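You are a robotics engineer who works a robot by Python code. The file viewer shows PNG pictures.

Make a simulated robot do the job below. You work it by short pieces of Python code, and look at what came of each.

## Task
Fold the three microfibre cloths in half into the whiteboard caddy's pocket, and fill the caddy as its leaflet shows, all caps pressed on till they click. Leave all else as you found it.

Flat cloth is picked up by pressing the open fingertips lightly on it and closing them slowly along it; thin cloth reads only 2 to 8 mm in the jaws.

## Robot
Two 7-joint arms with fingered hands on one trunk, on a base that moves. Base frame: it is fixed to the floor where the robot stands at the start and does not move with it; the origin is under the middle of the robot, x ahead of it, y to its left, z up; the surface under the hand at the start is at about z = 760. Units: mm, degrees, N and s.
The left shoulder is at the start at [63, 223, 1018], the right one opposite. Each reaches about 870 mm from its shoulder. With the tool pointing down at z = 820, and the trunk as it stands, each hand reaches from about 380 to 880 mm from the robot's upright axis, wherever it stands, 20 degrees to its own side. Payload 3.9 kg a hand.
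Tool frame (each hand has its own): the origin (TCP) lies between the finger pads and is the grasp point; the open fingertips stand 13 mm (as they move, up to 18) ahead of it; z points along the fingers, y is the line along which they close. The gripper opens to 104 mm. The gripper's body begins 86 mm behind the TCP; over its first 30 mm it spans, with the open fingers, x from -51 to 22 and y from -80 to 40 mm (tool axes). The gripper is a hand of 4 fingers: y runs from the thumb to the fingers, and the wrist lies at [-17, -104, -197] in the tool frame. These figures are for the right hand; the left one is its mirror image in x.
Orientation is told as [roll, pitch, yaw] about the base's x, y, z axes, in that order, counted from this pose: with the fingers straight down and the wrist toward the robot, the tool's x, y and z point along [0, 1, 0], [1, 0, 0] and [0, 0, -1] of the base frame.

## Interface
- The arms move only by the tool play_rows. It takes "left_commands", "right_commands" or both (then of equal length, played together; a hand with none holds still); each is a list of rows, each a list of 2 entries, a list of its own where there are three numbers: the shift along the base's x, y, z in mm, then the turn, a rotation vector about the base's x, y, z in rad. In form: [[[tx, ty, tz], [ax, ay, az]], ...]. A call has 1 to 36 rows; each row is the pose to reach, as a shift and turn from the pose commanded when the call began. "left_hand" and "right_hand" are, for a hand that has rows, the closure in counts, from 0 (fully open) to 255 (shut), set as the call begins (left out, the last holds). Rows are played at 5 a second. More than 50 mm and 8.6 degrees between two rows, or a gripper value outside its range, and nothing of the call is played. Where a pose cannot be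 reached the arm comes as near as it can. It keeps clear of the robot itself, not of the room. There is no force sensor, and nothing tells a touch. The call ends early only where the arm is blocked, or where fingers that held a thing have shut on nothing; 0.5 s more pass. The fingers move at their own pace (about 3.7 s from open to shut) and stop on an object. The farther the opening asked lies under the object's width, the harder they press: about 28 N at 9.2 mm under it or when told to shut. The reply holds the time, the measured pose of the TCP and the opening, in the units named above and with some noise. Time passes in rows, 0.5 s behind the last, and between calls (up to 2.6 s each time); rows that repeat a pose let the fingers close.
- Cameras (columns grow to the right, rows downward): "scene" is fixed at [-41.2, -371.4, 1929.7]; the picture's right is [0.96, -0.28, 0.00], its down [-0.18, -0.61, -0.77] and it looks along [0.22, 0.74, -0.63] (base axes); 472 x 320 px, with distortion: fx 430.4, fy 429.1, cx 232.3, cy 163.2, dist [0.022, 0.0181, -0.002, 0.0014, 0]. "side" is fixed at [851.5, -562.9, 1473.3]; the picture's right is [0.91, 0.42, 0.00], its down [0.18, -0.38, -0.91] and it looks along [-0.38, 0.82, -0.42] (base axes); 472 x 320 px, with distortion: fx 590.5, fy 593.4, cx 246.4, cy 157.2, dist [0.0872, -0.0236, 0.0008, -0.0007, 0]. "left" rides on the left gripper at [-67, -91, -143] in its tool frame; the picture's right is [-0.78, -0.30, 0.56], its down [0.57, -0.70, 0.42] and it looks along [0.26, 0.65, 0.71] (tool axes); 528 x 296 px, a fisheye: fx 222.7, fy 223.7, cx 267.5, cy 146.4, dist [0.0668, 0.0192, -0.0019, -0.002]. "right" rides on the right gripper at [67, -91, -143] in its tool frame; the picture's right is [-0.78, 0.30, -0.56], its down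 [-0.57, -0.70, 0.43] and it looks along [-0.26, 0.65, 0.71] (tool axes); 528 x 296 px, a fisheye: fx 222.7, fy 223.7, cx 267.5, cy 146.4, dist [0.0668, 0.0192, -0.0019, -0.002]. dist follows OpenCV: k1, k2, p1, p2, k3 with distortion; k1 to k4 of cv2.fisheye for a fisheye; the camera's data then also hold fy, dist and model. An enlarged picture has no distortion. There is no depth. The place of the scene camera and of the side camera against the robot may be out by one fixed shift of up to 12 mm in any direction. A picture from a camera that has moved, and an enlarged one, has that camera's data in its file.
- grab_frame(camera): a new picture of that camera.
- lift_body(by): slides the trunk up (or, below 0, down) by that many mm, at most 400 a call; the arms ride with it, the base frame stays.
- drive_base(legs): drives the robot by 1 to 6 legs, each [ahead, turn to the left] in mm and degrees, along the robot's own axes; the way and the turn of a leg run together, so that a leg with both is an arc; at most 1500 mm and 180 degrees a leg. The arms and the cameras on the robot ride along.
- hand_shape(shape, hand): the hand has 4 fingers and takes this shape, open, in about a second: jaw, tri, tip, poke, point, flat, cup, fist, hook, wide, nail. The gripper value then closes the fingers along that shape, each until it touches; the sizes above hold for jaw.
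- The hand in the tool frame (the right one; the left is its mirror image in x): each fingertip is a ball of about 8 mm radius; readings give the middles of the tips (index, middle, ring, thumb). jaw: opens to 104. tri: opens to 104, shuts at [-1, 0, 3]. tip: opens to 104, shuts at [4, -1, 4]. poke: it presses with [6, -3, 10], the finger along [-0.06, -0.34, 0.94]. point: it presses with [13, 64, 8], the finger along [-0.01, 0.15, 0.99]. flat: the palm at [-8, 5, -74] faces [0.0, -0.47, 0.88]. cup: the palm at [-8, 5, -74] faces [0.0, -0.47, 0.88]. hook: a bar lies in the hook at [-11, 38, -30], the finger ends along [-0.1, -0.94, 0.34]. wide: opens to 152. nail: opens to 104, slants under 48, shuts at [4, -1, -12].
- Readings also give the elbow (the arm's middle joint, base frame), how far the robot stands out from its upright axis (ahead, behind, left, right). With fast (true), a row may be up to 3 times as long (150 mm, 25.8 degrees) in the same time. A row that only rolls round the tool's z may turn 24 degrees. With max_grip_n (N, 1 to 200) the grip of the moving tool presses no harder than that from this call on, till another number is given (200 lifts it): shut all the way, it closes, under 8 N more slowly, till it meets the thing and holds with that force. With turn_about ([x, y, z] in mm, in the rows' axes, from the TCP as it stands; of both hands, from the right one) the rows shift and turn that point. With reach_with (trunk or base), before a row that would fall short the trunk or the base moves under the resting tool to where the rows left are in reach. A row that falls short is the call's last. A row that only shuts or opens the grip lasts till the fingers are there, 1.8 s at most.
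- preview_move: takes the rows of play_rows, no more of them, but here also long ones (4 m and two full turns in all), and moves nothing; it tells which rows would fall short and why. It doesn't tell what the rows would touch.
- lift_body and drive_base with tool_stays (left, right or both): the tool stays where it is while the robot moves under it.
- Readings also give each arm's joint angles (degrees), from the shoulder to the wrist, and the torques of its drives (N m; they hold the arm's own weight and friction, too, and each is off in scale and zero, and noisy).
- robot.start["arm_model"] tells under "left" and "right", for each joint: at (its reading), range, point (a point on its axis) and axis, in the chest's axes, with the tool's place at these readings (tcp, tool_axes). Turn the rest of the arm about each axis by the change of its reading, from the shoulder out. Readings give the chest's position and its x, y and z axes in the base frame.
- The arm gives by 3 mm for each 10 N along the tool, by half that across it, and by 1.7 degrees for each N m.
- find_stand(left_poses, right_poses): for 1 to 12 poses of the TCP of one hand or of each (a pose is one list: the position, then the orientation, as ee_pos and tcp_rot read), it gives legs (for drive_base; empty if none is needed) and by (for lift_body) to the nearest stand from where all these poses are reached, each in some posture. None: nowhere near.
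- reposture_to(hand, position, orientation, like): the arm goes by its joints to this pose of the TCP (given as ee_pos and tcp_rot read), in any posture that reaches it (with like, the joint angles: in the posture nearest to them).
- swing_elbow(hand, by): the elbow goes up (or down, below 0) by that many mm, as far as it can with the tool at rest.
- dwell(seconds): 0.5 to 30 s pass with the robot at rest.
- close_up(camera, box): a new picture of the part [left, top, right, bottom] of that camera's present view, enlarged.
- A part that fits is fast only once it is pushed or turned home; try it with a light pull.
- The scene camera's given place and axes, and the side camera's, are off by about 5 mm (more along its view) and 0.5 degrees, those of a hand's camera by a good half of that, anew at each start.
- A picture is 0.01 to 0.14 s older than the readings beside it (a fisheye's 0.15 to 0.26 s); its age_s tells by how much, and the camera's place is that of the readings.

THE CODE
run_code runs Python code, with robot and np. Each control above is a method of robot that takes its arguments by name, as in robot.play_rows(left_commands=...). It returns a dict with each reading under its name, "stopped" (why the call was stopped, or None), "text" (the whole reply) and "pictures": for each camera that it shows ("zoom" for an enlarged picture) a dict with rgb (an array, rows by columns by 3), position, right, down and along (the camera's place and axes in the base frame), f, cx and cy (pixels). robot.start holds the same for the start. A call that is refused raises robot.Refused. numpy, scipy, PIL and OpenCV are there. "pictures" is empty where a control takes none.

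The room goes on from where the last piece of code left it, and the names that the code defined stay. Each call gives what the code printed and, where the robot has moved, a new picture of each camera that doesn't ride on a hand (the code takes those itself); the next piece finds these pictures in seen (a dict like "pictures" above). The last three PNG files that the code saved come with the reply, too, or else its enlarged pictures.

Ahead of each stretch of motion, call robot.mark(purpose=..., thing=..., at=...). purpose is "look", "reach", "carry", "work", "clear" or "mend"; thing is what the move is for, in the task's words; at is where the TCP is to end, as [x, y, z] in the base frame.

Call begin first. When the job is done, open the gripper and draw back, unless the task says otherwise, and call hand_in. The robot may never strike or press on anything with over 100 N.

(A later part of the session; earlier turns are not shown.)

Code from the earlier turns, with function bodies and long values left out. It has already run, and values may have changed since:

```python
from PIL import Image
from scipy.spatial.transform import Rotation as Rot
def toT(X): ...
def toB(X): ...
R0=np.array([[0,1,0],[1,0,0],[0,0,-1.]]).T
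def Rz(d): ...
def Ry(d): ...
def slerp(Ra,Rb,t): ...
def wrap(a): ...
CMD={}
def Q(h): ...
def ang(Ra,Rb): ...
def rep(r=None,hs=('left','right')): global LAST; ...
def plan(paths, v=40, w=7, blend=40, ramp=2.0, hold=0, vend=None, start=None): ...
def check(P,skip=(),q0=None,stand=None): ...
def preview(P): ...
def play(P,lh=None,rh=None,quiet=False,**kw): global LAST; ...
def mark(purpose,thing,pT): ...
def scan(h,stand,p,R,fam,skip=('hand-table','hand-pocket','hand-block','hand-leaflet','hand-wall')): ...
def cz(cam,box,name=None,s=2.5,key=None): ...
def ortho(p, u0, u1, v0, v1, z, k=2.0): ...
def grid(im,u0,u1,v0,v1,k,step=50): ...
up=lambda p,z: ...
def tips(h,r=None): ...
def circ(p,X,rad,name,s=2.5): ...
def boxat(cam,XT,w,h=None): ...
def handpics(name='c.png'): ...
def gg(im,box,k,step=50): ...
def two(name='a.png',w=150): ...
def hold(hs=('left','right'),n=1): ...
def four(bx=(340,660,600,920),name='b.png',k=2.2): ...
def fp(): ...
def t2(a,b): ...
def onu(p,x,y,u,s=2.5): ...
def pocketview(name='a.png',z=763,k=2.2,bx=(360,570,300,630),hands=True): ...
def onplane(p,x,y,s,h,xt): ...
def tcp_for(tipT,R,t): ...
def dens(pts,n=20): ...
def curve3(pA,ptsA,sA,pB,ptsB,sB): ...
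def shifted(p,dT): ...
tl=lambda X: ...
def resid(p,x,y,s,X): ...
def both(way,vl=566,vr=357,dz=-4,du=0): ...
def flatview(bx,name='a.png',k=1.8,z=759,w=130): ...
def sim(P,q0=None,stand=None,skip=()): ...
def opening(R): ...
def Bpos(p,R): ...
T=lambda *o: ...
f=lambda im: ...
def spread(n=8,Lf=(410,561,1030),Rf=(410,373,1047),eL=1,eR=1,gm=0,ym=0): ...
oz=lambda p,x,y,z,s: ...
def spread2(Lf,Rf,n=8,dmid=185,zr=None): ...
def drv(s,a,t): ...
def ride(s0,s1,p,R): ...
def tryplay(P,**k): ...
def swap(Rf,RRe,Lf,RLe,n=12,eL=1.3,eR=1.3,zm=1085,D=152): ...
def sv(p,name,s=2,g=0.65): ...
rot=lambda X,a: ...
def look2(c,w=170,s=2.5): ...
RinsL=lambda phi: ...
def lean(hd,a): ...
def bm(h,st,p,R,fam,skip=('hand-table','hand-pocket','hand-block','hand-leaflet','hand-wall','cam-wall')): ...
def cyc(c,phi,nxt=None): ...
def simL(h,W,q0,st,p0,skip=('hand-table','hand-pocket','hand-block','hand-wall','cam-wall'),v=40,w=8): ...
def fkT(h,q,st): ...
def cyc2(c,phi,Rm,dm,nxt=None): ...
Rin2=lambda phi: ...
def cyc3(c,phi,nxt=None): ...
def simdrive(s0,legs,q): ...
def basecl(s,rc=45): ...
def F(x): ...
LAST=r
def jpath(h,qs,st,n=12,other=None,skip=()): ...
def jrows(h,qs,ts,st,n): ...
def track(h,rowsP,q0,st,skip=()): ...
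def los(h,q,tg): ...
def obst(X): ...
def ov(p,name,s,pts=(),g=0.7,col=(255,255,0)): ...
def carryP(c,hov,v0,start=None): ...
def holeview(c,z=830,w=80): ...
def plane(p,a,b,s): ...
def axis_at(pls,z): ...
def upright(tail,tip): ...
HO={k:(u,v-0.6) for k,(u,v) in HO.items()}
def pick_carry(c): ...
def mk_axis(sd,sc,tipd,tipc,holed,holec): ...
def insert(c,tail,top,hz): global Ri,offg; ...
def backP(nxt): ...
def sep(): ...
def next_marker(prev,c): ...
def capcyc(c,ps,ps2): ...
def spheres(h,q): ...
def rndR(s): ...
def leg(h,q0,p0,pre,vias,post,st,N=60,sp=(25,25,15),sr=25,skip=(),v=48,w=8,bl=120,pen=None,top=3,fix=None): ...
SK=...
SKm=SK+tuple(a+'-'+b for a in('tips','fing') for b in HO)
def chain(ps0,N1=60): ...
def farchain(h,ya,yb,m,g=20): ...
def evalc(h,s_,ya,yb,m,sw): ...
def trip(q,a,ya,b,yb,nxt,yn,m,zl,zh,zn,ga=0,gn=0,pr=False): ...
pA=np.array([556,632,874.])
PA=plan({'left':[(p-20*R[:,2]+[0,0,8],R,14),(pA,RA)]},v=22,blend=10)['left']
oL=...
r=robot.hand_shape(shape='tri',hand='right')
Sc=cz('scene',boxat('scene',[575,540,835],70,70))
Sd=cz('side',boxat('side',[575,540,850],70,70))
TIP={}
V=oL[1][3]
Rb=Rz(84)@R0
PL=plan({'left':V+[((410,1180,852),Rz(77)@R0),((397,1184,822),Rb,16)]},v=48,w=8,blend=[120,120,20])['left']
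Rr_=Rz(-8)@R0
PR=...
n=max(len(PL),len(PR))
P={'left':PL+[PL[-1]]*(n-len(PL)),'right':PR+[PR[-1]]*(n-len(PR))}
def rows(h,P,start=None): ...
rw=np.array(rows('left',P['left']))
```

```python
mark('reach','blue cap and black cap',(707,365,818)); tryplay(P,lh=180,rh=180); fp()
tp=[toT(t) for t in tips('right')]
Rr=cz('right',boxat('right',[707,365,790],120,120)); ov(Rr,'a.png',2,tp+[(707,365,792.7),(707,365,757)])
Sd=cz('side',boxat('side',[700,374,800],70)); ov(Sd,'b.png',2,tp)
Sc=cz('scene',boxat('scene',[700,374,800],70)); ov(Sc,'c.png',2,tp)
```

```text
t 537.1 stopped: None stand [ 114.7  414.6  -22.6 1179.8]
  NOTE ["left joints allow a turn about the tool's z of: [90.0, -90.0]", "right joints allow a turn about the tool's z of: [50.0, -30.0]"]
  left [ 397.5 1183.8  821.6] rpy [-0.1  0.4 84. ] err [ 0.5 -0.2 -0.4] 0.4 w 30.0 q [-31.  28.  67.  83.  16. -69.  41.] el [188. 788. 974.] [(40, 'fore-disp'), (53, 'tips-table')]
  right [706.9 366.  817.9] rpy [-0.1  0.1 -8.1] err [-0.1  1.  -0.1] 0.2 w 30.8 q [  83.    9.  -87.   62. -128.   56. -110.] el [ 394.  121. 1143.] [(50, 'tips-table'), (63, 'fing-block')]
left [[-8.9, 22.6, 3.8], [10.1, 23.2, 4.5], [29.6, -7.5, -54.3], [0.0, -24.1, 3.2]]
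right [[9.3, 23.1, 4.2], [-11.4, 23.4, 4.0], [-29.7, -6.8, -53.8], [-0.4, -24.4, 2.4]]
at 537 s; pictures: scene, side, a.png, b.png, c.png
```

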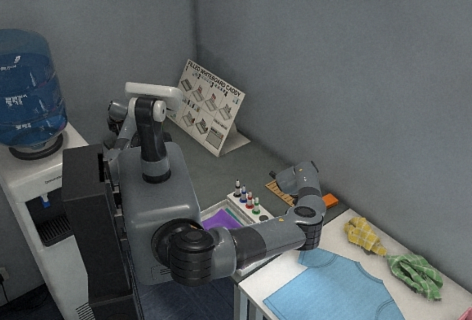

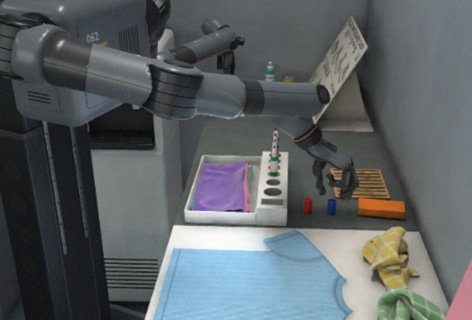

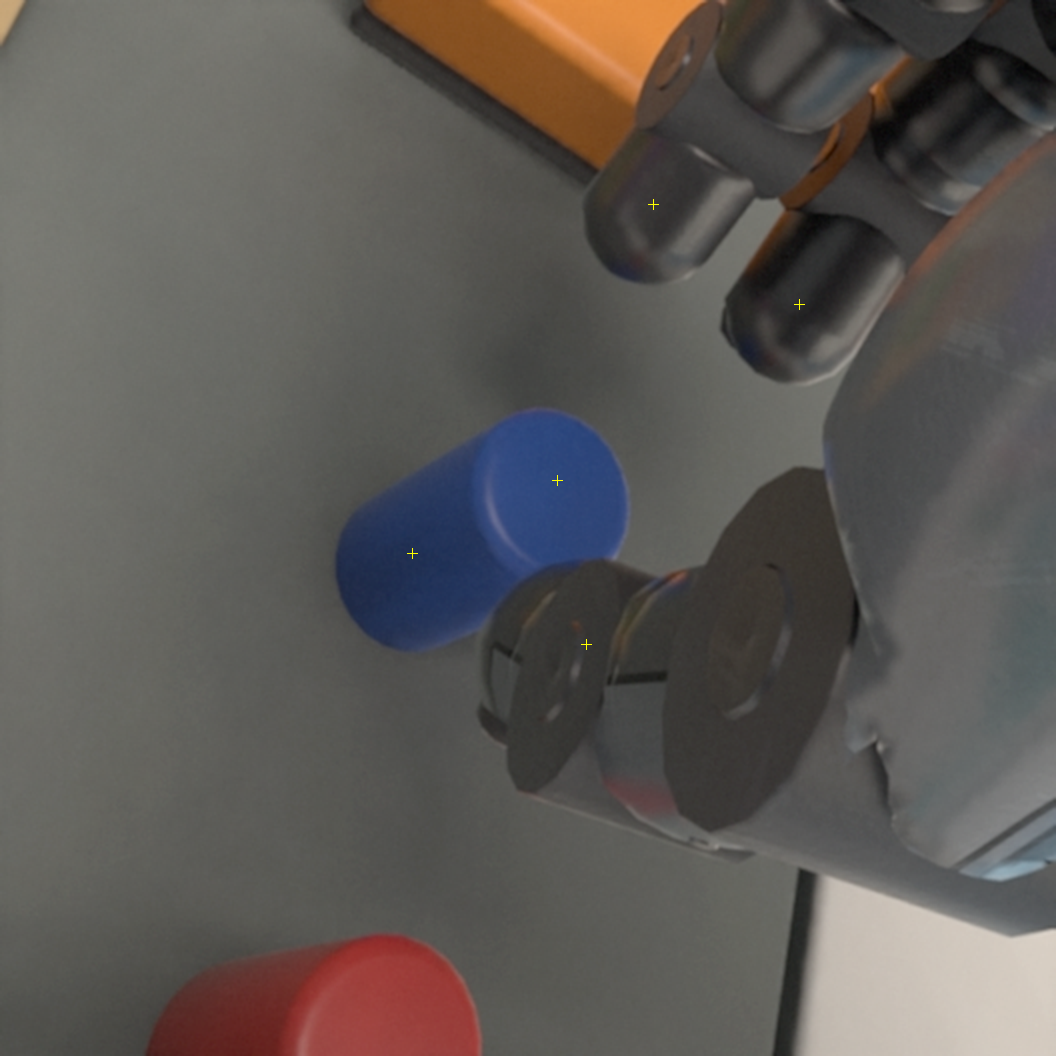

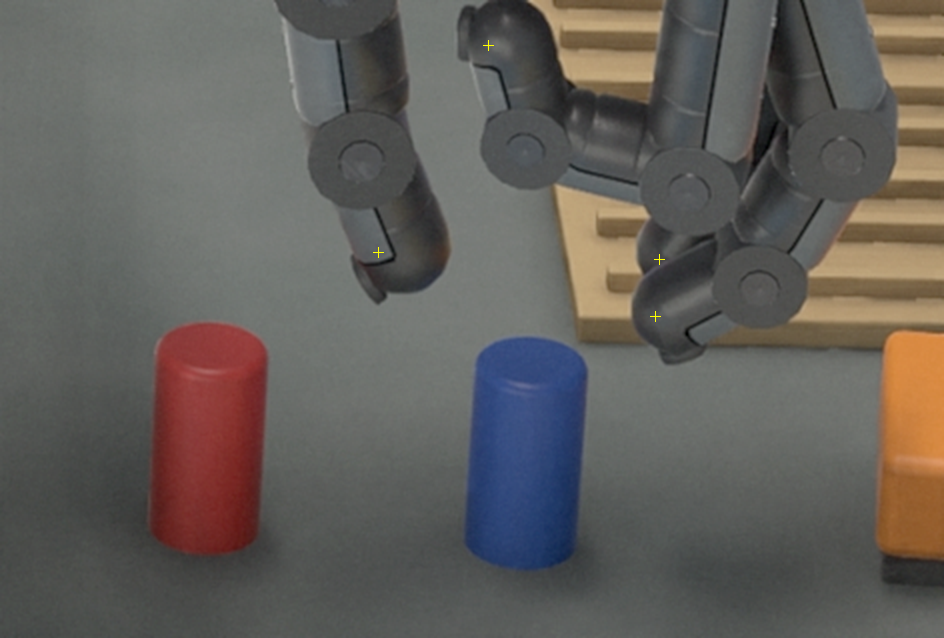

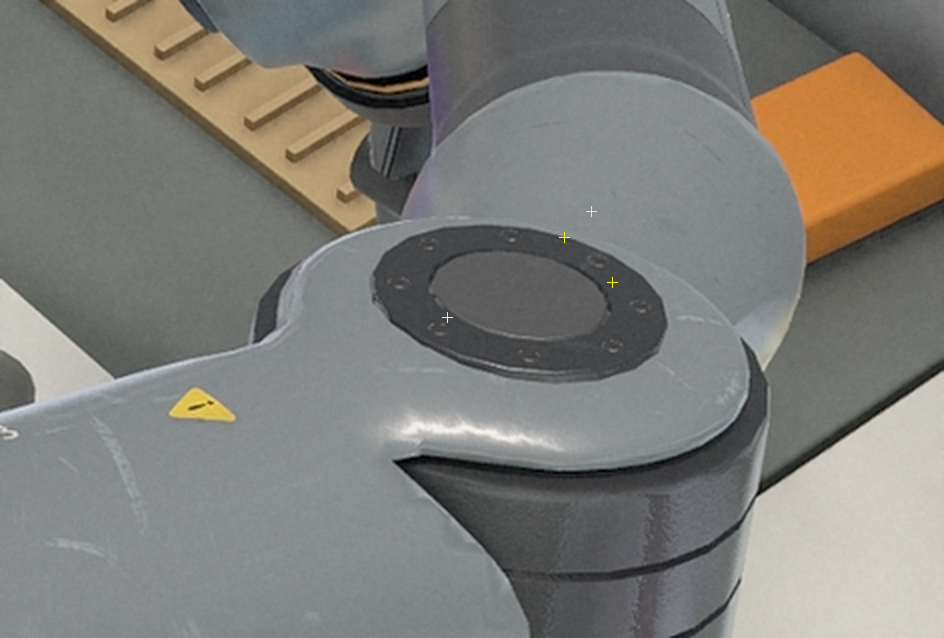

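```python
pc=np.array([705,366.2,786.])
P=plan({'right':[(pc+[0,0,16],Rr_),(pc,Rr_)]},v=9,blend=5)
mark('reach','blue cap',pc); tryplay(P,quiet=True)
tryplay(hold(['right'],3),rh=255,max_grip_n=200); fp()
Sd=cz('side',boxat('side',[710,374,790],60)); ov(Sd,'c.png',1.5)
hovb=np.array([571.5,547.5,919.])
P=plan({'right':[(pc+[-3,3,55],Rr_,20),((625,495,925),Rr_),(hovb+[6,-5,10],Rr_),(hovb,Rr_,10)]},v=34,blend=[35,40,6]); check(P,skip=SKm)
if 10<LAST['right_width']<21 and preview(P):
    mark('carry','blue cap',hovb); tryplay(P); fp()
    def capview(c,h,z=885):
        X=[*HO[c],z]; Sd=cz('side',boxat('side',X,55,55)); Sc=cz('scene',boxat('scene',X,45,45)); H=cz(h,boxat(h,np.array(X)-([4,8,0] if h=='right' else [2,2,0]),110,110))
        Image.fromarray(np.hstack([np.array(ov(Sd,None,2))[:,200:744],np.array(ov(Sc,None,2))[:,200:744]])).save('a.png'); ov(H,'b.png',1.5); return Sd,Sc,H
    Sd,Sc,H=capview('blue','right')
```

```text
t 540.6 stopped: None stand [ 114.6  414.5  -22.6 1179.8]
  NOTE ["right joints allow a turn about the tool's z of: [40.0, -30.0]"]
  right [704.7 366.8 786.4] rpy [-0.1  0.1 -8.1] err [-0.3  0.6  0.4] 0.2 w 8.9 q [  80.    7.  -88.   58. -130.   54. -110.] el [ 392.  132. 1127.] [(18, 'tips-table'), (41, 'fing-block')]
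left [[-8.9, 22.6, 3.8], [10.1, 23.2, 4.5], [29.6, -7.5, -54.3], [0.0, -24.1, 3.2]]
right [[7.5, 9.9, 3.0], [-11.4, 10.9, 4.0], [-29.7, -6.7, -62.1], [-0.3, -15.0, 1.9]]
  sim right rows 13 err 0.1 margin 17 q [  97.   -6.  -79.   74. -125.   80.  -90.] el [ 403.  218. 1197.] [(62, 'cam-green', 0), (80, 'cam-red', 0), (106, 'cam-blue', 0), (106, 'wrist-oup', 12)]
at 541 s; pictures: scene, side, c.png
```

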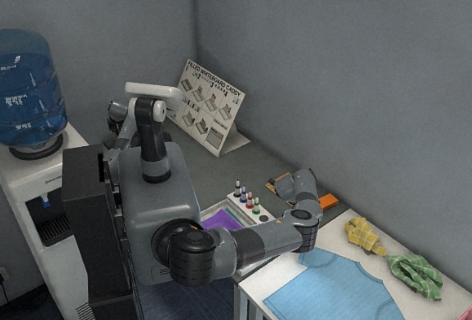

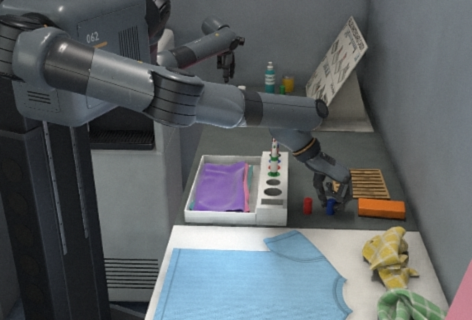

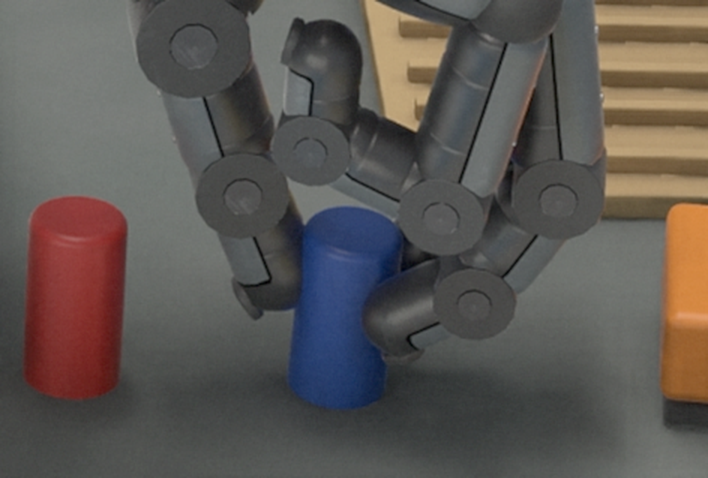

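```python
def capview(c,h,z=885):
    X=[*HO[c],z]; Sd=cz('side',boxat('side',X,55,55)); Sc=cz('scene',boxat('scene',X,45,45)); H=cz(h,boxat(h,np.array(X)-([4,8,0] if h=='right' else [2,2,0]),110,110))
    ov(Sd,'a.png',2); ov(Sc,'b.png',2); ov(H,'c.png',1.5); return Sd,Sc,H
if preview(P):
    mark('carry','blue cap',hovb); tryplay(P); fp()
    Sd,Sc,H=capview('blue','right')
```

```text
preview: every row is in reach
t 543.7 stopped: None stand [ 114.6  414.7  -22.6 1179.9]
  NOTE ["right joints allow a turn about the tool's z of: [0.0, -60.0]"]
  right [571.2 547.9 919.1] rpy [ 0.   0.  -8.1] err [-0.3  0.4  0.1] 0.1 w 7.8 q [ 103.   -6.  -83.   74. -120.   77.  -88.] el [ 402.  225. 1219.] [(26, 'tips-blue'), (29, 'tips-red')]
left [[-8.9, 22.6, 3.8], [10.1, 23.2, 4.5], [29.6, -7.5, -54.3], [0.0, -24.1, 3.2]]
right [[7.9, 10.6, 4.3], [-11.4, 10.9, 4.0], [-29.4, -5.2, -64.6], [0.7, -14.3, 1.5]]
at 544 s; pictures: scene, side, a.png, b.png, c.png
```

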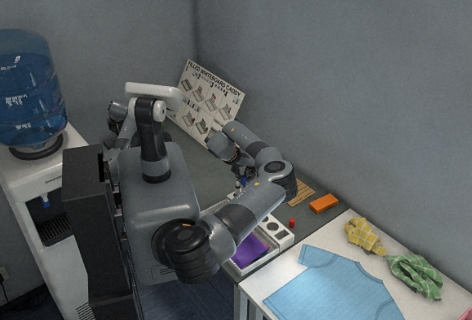

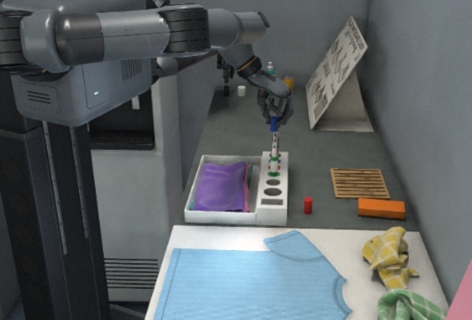

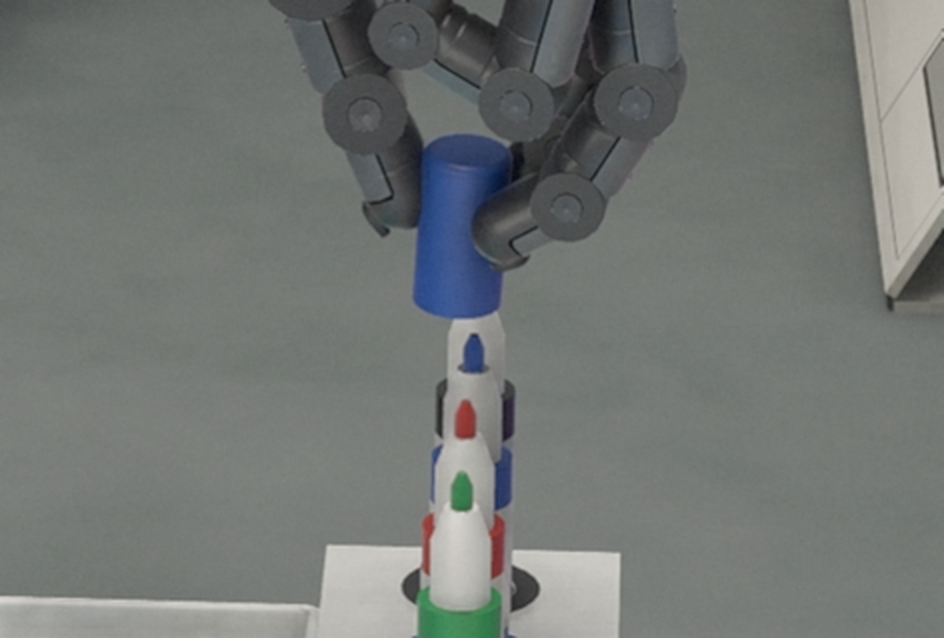

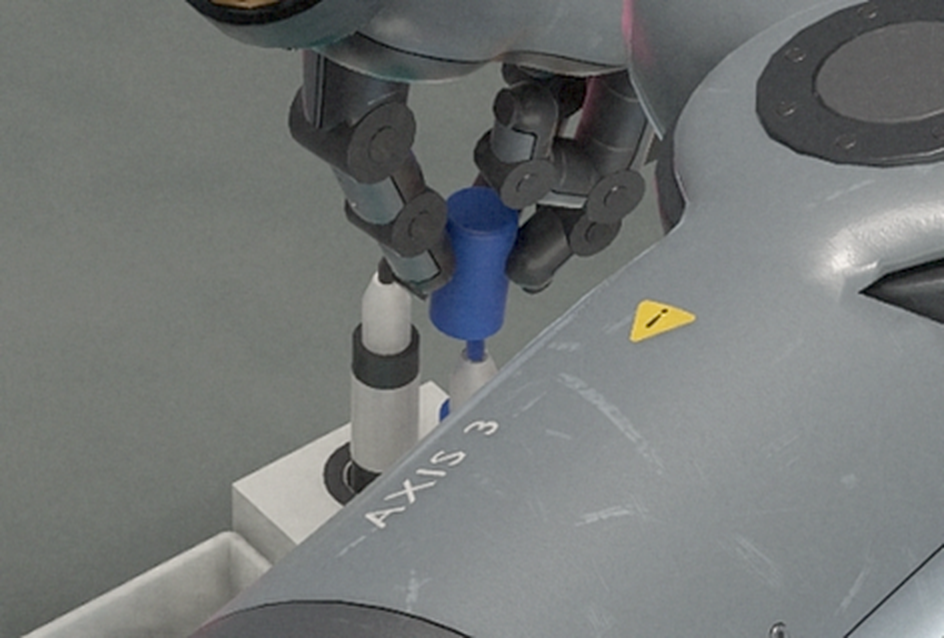

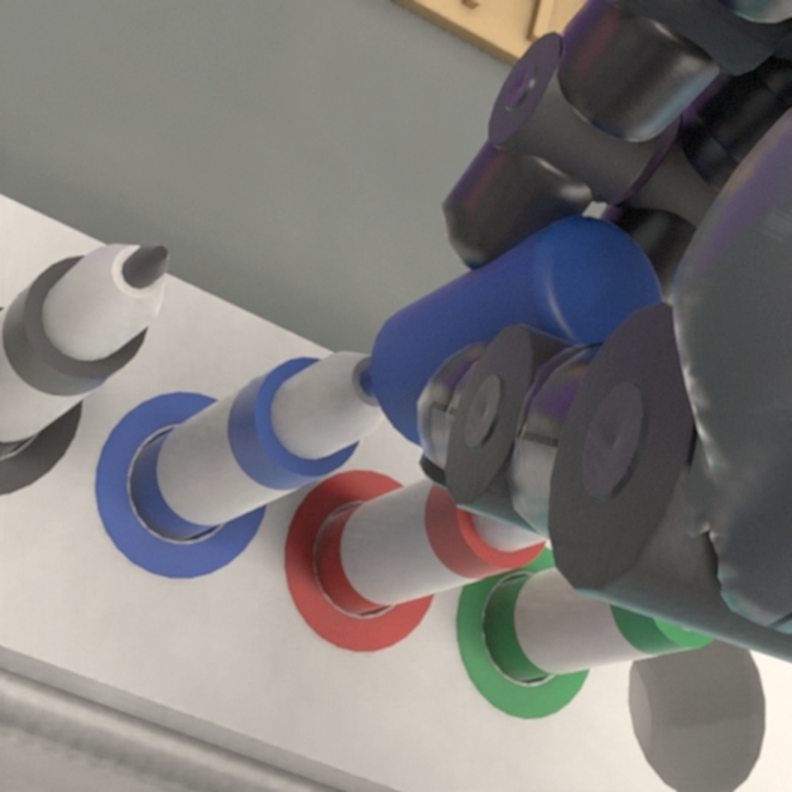

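```python
cb=T((Sd,457,299,2),(Sc,466,315,2)); ct=T((Sd,467,152,2),(Sc,482,210,2)); print(cb,ct,TIP['blue'])
print(LAST['right_joint torques'])
```

```text
(array([572.1, 553.8, 890.3]), [0.3, 0.3]) (array([574. , 550.9, 926.3]), [0.1, 0.1]) (array([576. , 554.6, 881.7]), [0.0, 0.0])
[13.09, 7.1, 6.24, -3.22, 0.22, 0.11, -0.17]
at 544 s; pictures: none, as the robot has not moved
```

```python
def capdown(h,c,cb,ct,xy,zend,name=None):
    global Rcap,offc
    Cr=upright(cb,ct); Rcap=Cr@CMD[h][1]; offc=Cr@(np.array(cb)-CMD[h][0]); print('off',offc,'tilt',ang(Cr,np.eye(3)))
    p1=np.array([*xy,cb[2]-5.])-offc; p2=np.array([*xy,zend])-offc
    P=plan({h:[(p1,Rcap,4),(p2,Rcap,6)]},v=8,w=2.5,blend=2); check(P,skip=SKm)
    mark('work',name or c+' cap, onto the marker',p2); tryplay(P); fp()
capdown('right','blue',cb[0],ct[0],(575.8,554.9),856.5)
print(LAST['right_joint torques'])
Sd,Sc,H=capview('blue','right',868)
```

```text
off [  2.1   4.  -29. ] tilt 5.500916871610991
  sim right rows 10 err 0.1 margin 11 q [ 103.  -12.  -87.   69. -123.   77.  -86.] el [ 396.  253. 1206.] [(98, 'wrist-oup', 3), (119, 'elbow-chest', 9), (130, 'wrist-chest', 0), (272, 'fing-wall', 0)]
t 546.4 stopped: None stand [ 114.7  414.7  -22.6 1179.4]
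  NOTE ["right joints allow a turn about the tool's z of: [0.0, -60.0]"]
  right [573.7 552.  885.7] rpy [-4.1 -3.6 -8. ] err [0.1 1.  0.2] 0.1 w 7.8 q [  89.  -12.  -78.   71. -139.   86.  -93.] el [ 396.  235. 1152.] [(-8, 'tips-blue'), (6, 'tips-red')]
left [[-8.9, 22.6, 3.8], [10.1, 23.2, 4.5], [29.6, -7.5, -54.3], [0.0, -24.1, 3.2]]
right [[7.9, 10.6, 4.3], [-11.4, 10.9, 4.0], [-29.4, -5.2, -64.6], [0.7, -14.3, 1.5]]
[12.75, 3.56, 5.44, 0.06, 0.13, 0.08, -0.09]
at 546 s; pictures: scene, side, a.png, b.png, c.png
```

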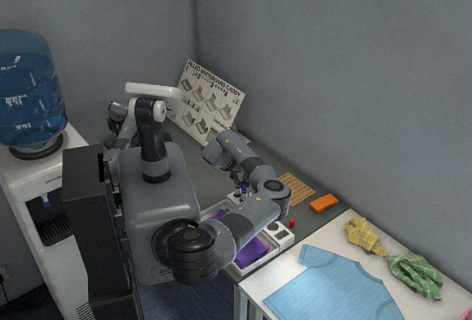

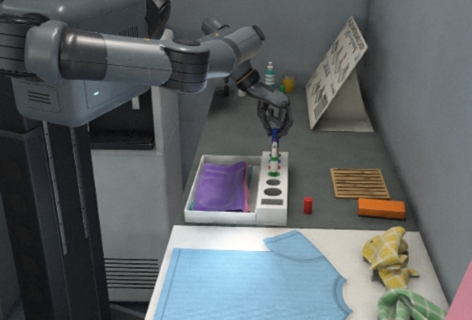

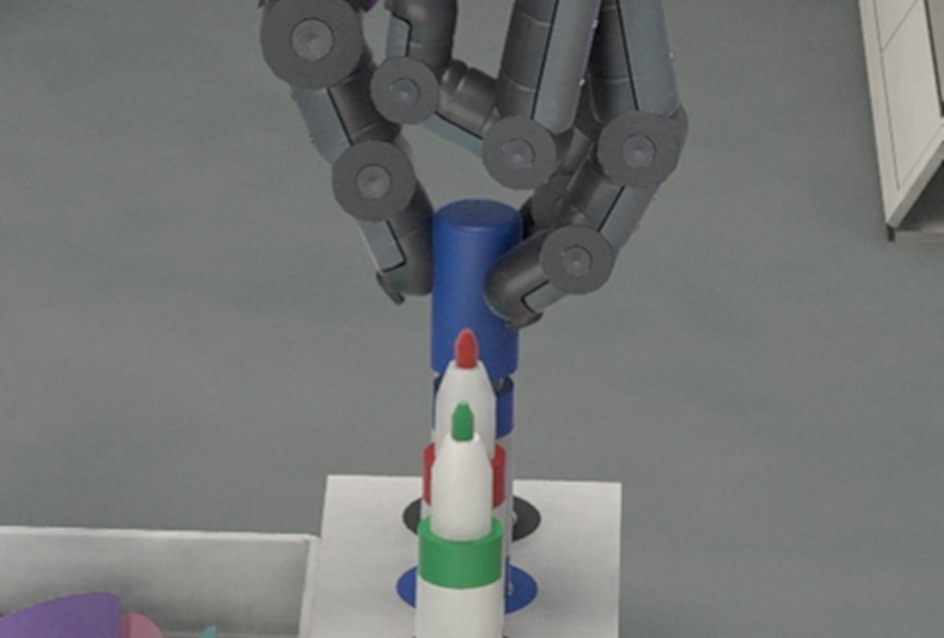

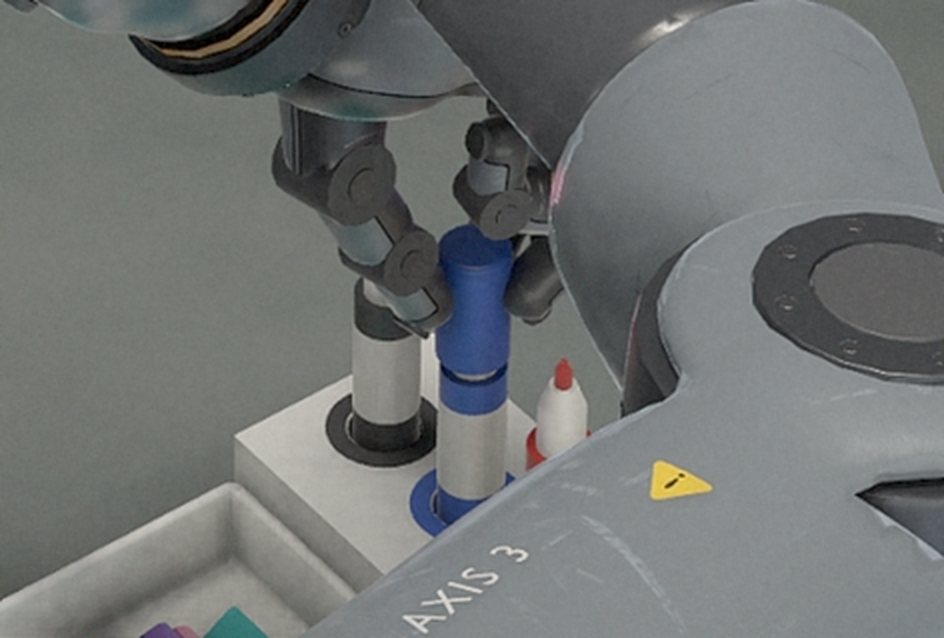

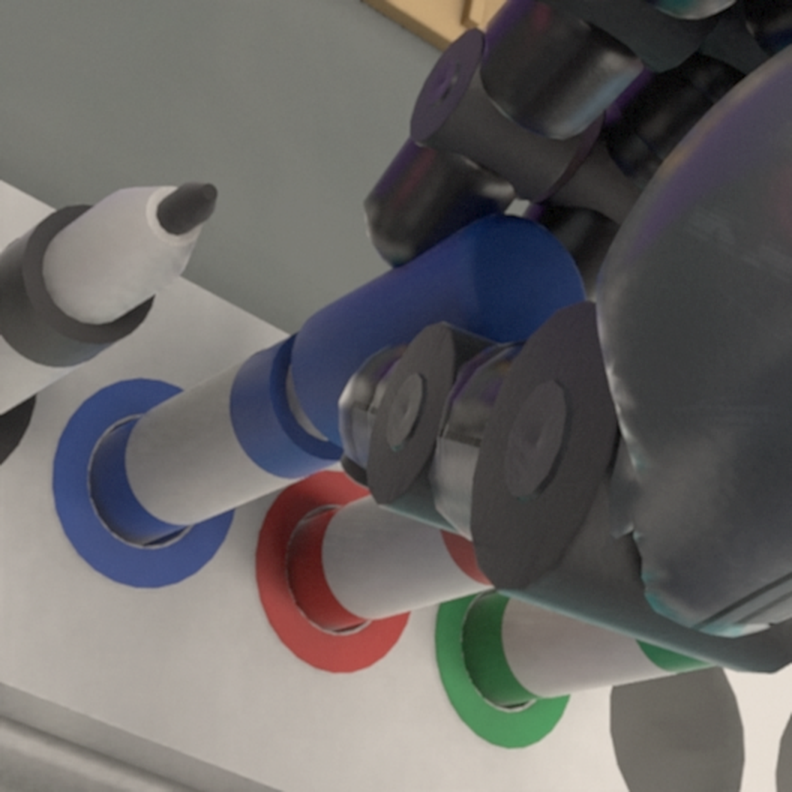

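```python
p0=CMD['right'][0].copy()
P={'right':[(p0-[0,0,d],Rcap) for d in(3,6,9,12,12)]}
mark('work','blue cap, press till it clicks',P['right'][-1][0]); tryplay(P); fp(); print(LAST['right_joint torques'])
Sd,Sc,H=capview('blue','right',868)
```

```text
t 547.6 stopped: None stand [ 112.9  414.   -22.6 1179.3]
  NOTE ["right joints allow a turn about the tool's z of: [0.0, -60.0]"]
  right [573.4 551.7 879.8] rpy [-3.9 -3.8 -7.9] err [-0.3  0.7  6.3] 0.3 w 8.4 q [  88.  -12.  -78.   70. -139.   85.  -93.] el [ 395.  236. 1149.] [(-14, 'tips-blue'), (3, 'tips-red')]
left [[-8.9, 22.6, 3.8], [10.1, 23.2, 4.5], [29.6, -7.5, -54.3], [0.0, -24.1, 3.2]]
right [[8.0, 9.4, 2.8], [-11.5, 10.4, 3.2], [-29.4, -5.2, -64.6], [0.7, -14.3, 1.5]]
[8.94, 2.87, 1.23, -0.29, 0.87, 0.2, -0.15]
at 548 s; pictures: scene, side, a.png, b.png, c.png
```

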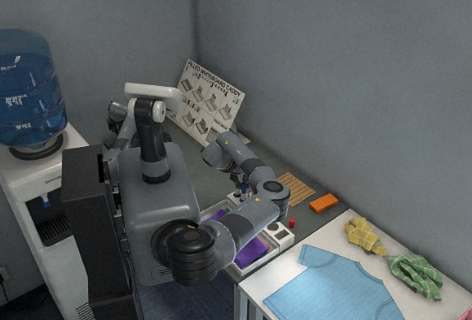

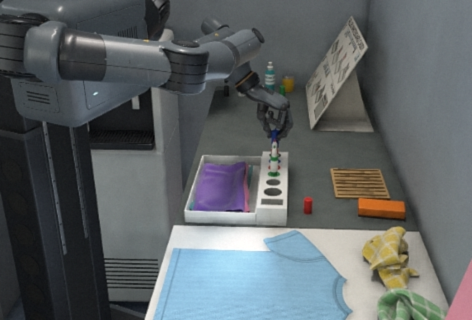

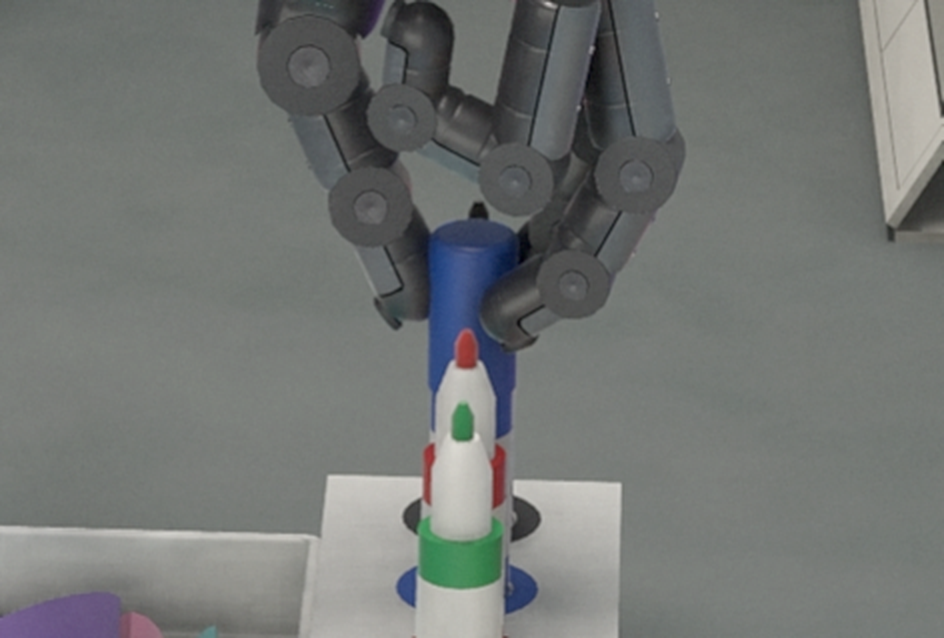

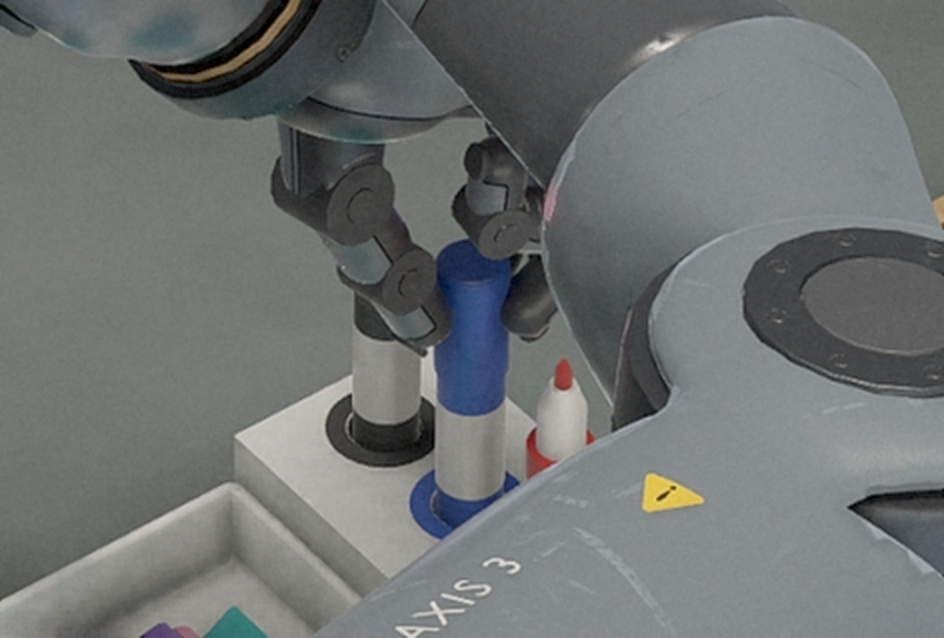

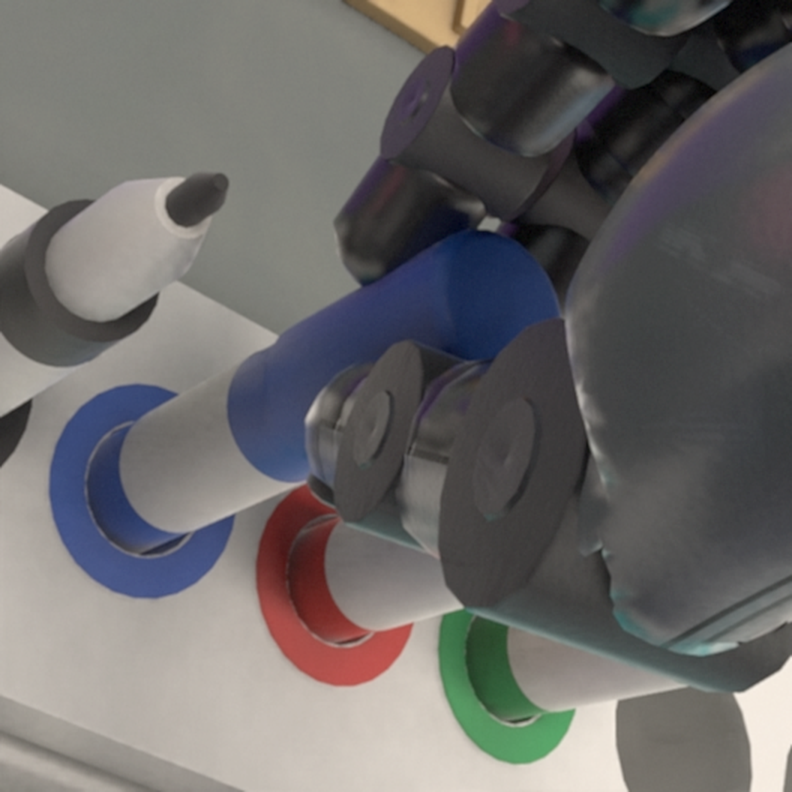

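```python
zs=880.5
P={'right':[(np.r_[p0[:2],z],Rcap) for z in(878,883,887,890)]}
mark('work','blue cap, light pull',P['right'][-1][0]); tryplay(P)
Sd,Sc,H=capview('blue','right',860)
```

```text
t 548.7 stopped: None stand [ 114.3  414.8  -22.6 1180. ]
  NOTE ["right joints allow a turn about the tool's z of: [0.0, -60.0]"]
  right [573.1 551.8 889.8] rpy [-4.  -3.6 -7.9] err [-0.5  0.9 -0.2] 0.1 w 8.1 q [  92.  -12.  -79.   71. -136.   84.  -92.] el [ 397.  236. 1165.] [(-3, 'tips-blue'), (8, 'tips-red')]
at 549 s; pictures: scene, side, a.png, b.png, c.png
```

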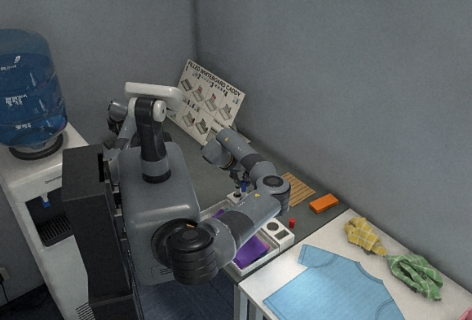

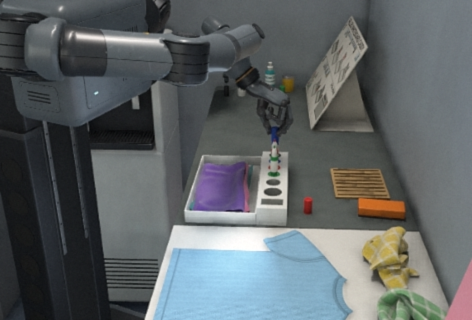

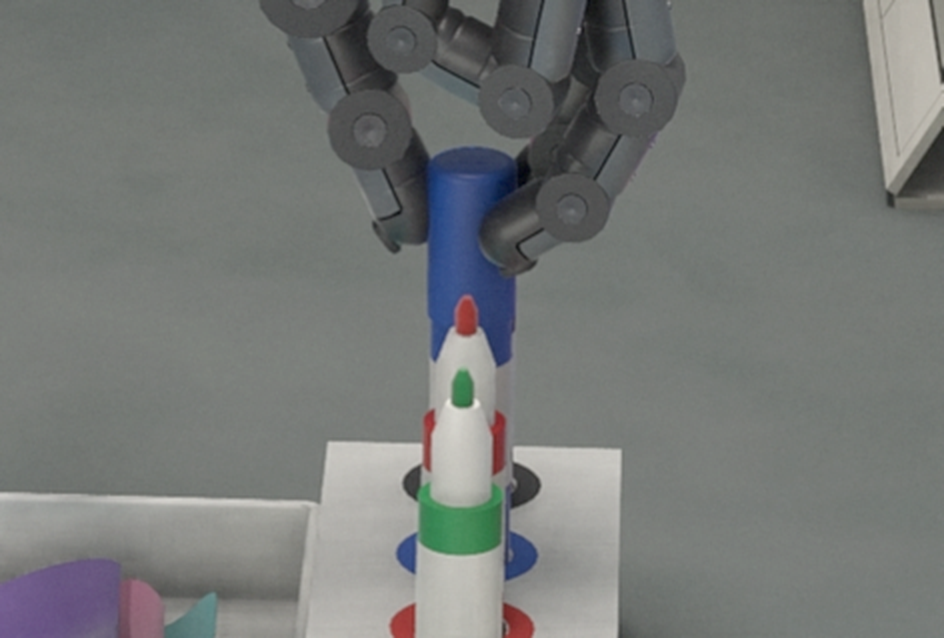

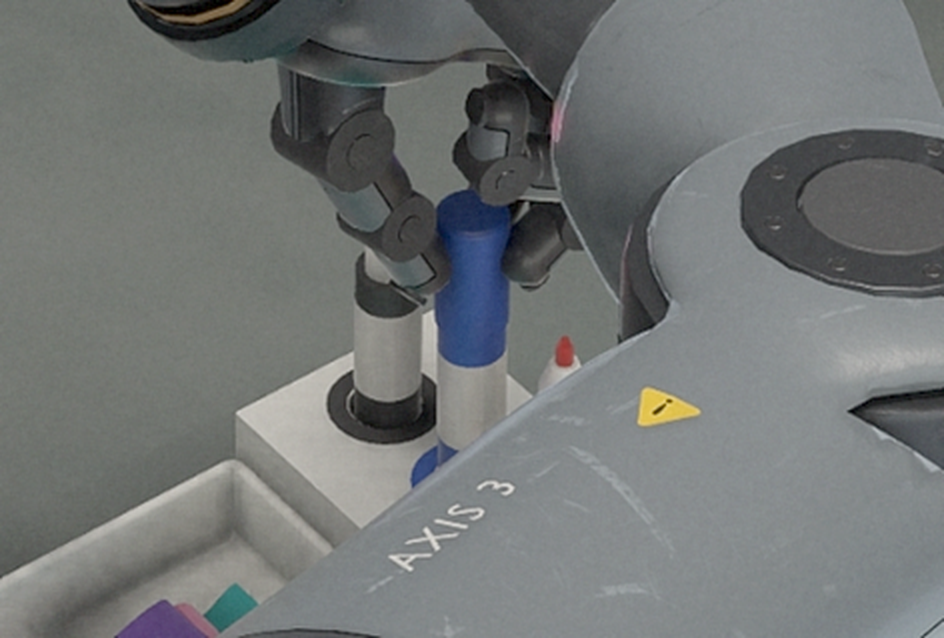

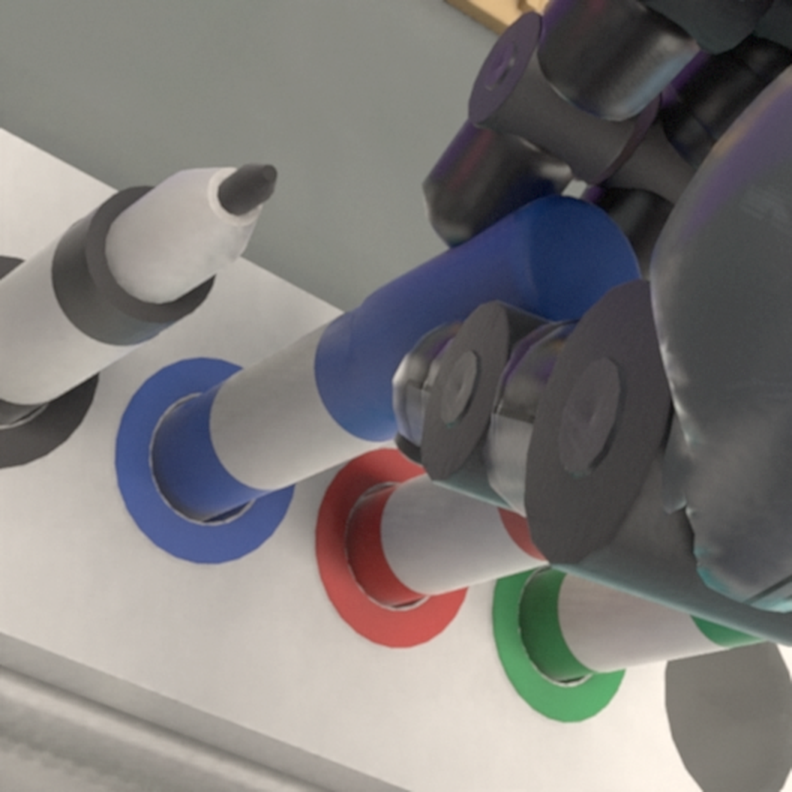

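```python
mark('carry','blue marker, back down',np.r_[p0[:2],881.5]); tryplay({'right':[(np.r_[p0[:2],z],Rcap) for z in(885,881.5)]},quiet=True)
Rr2=Rz(-20)@R0; pc=np.array([650.3,369.6,786.]); p,R=CMD['right']
P=plan({'right':[(p+[2,0,34],R,14),((630,470,925),slerp(R,Rr2,.5)),(pc+[0,4,60],Rr2),(pc+[0,0,20],Rr2,14),(pc,Rr2,8)]},v=34,blend=[12,40,25,5]); P['right']=[CMD['right']]*3+P['right']
check(P,skip=SKm)
if preview(P):
    mark('reach','red cap',pc); play(P,rh=183)
    Rr=cz('right',boxat('right',pc,120,120)); ov(Rr,'a.png',1.5)
    Sd=cz('side',boxat('side',[655,376,790],60)); ov(Sd,'b.png',1.5)
```

```text
sim right rows 19 err 0.1 margin 11 q [  76.   10.  -84.   73. -141.   70.  -92.] el [ 384.  113. 1109.] [(38, 'cam-green', 18), (51, 'cam-red', 18), (78, 'cam-blue', 18), (101, 'wrist-oup', 4)]
  preview: every row is in reach
t 554.6 stopped: None stand [ 114.7  414.7  -22.6 1179.4]
  NOTE ["right joints allow a turn about the tool's z of: [50.0, -50.0]"]
  right [650.1 370.4 786.2] rpy [ -0.1   0.1 -19.9] err [-0.2  0.8  0.2] 0.2 w 31.6 q [  82.    9.  -91.   71. -134.   67.  -89.] el [ 393.  123. 1135.] [(9, 'fing-block'), (17, 'tips-table')]
at 555 s; pictures: scene, side, a.png, b.png
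```

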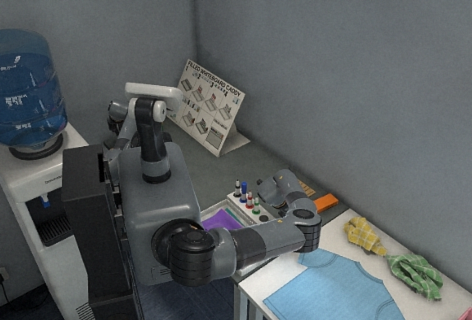

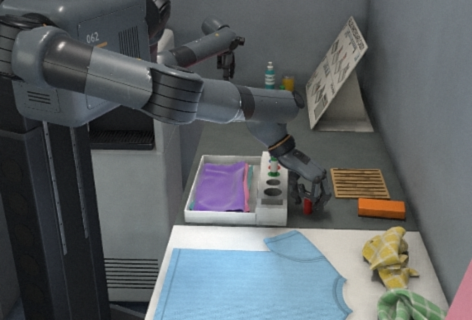

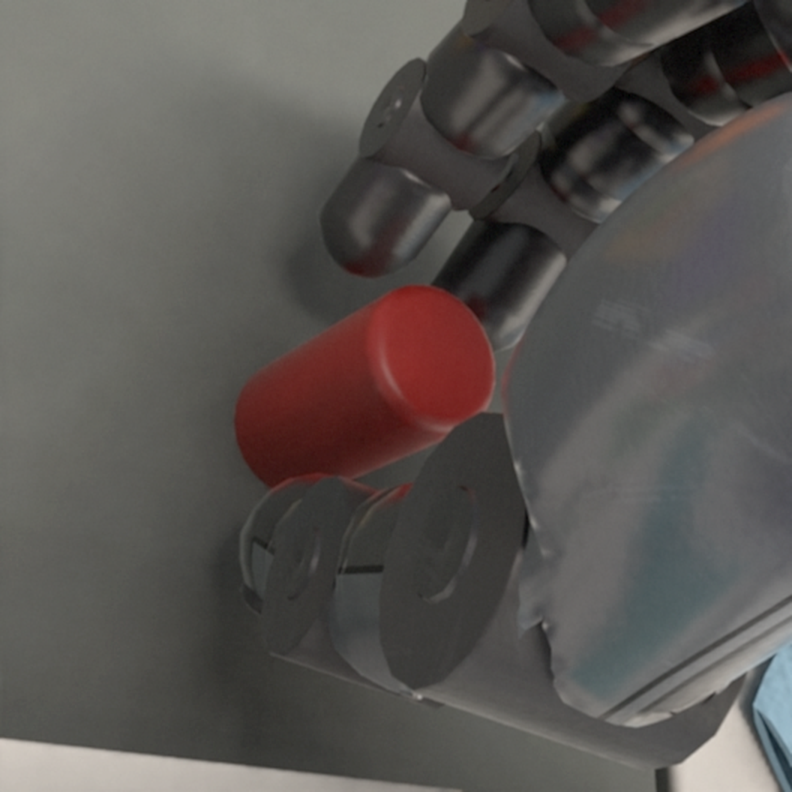

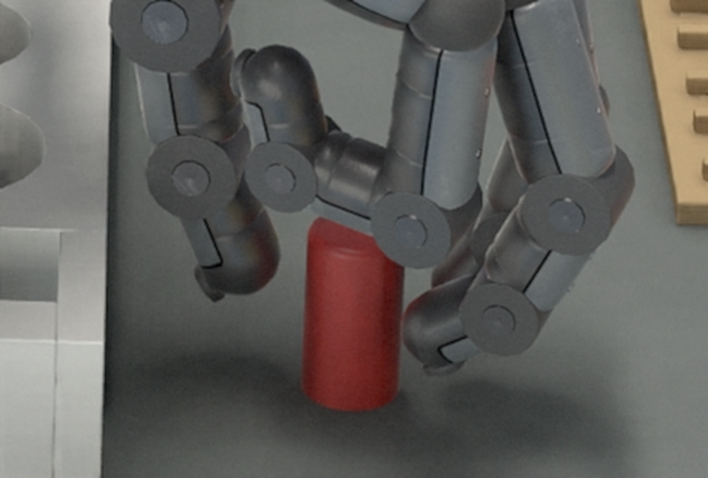

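```python
tryplay(hold(['right'],3),rh=255,max_grip_n=200,quiet=True); fp()
hov=np.array([574.7,518.6,890.])-offc
P=plan({'right':[(pc+[0,2,55],Rr2,20),((622,465,928),slerp(Rr2,Rcap,.6)),(hov+[6,-5,10],Rcap),(hov,Rcap,10)]},v=32,blend=[35,40,6]); check(P,skip=SKm)
if 5<LAST['right_width']<21 and preview(P):
    mark('carry','red cap',hov); tryplay(P); fp()
    Sd,Sc,H=capview('red','right')
```

```text
left [[-8.9, 22.6, 3.8], [10.1, 23.2, 4.5], [29.6, -7.5, -54.3], [0.0, -24.1, 3.2]]
right [[7.8, 12.8, 3.6], [-10.9, 11.0, 3.9], [-30.3, -6.7, -62.3], [1.1, -11.8, 1.8]]
  sim right rows 12 err 0.1 margin 21 q [  98.   -2.  -81.   80. -128.   83.  -89.] el [ 405.  202. 1205.] [(48, 'cam-green', 0), (60, 'cam-red', 0), (84, 'cam-blue', 0), (103, 'wrist-oup', 11)]
  preview: every row is in reach
t 559.5 stopped: None stand [ 114.5  414.8  -22.6 1181.5]
  NOTE ["right joints allow a turn about the tool's z of: [10.0, -60.0]"]
  right [572.6 515.8 918.9] rpy [-4.3 -3.6 -8. ] err [ 0.1  1.2 -0.1] 0.2 w 9.7 q [  98.   -3.  -81.   79. -128.   83.  -89.] el [ 404.  205. 1206.] [(25, 'tips-red'), (32, 'tips-green')]
left [[-8.9, 22.6, 3.8], [10.1, 23.2, 4.5], [29.6, -7.5, -54.3], [0.0, -24.1, 3.2]]
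right [[7.8, 12.8, 3.6], [-10.9, 11.0, 3.9], [-30.3, -4.2, -63.8], [-0.1, -13.3, 1.8]]
at 560 s; pictures: scene, side, a.png, b.png, c.png
```

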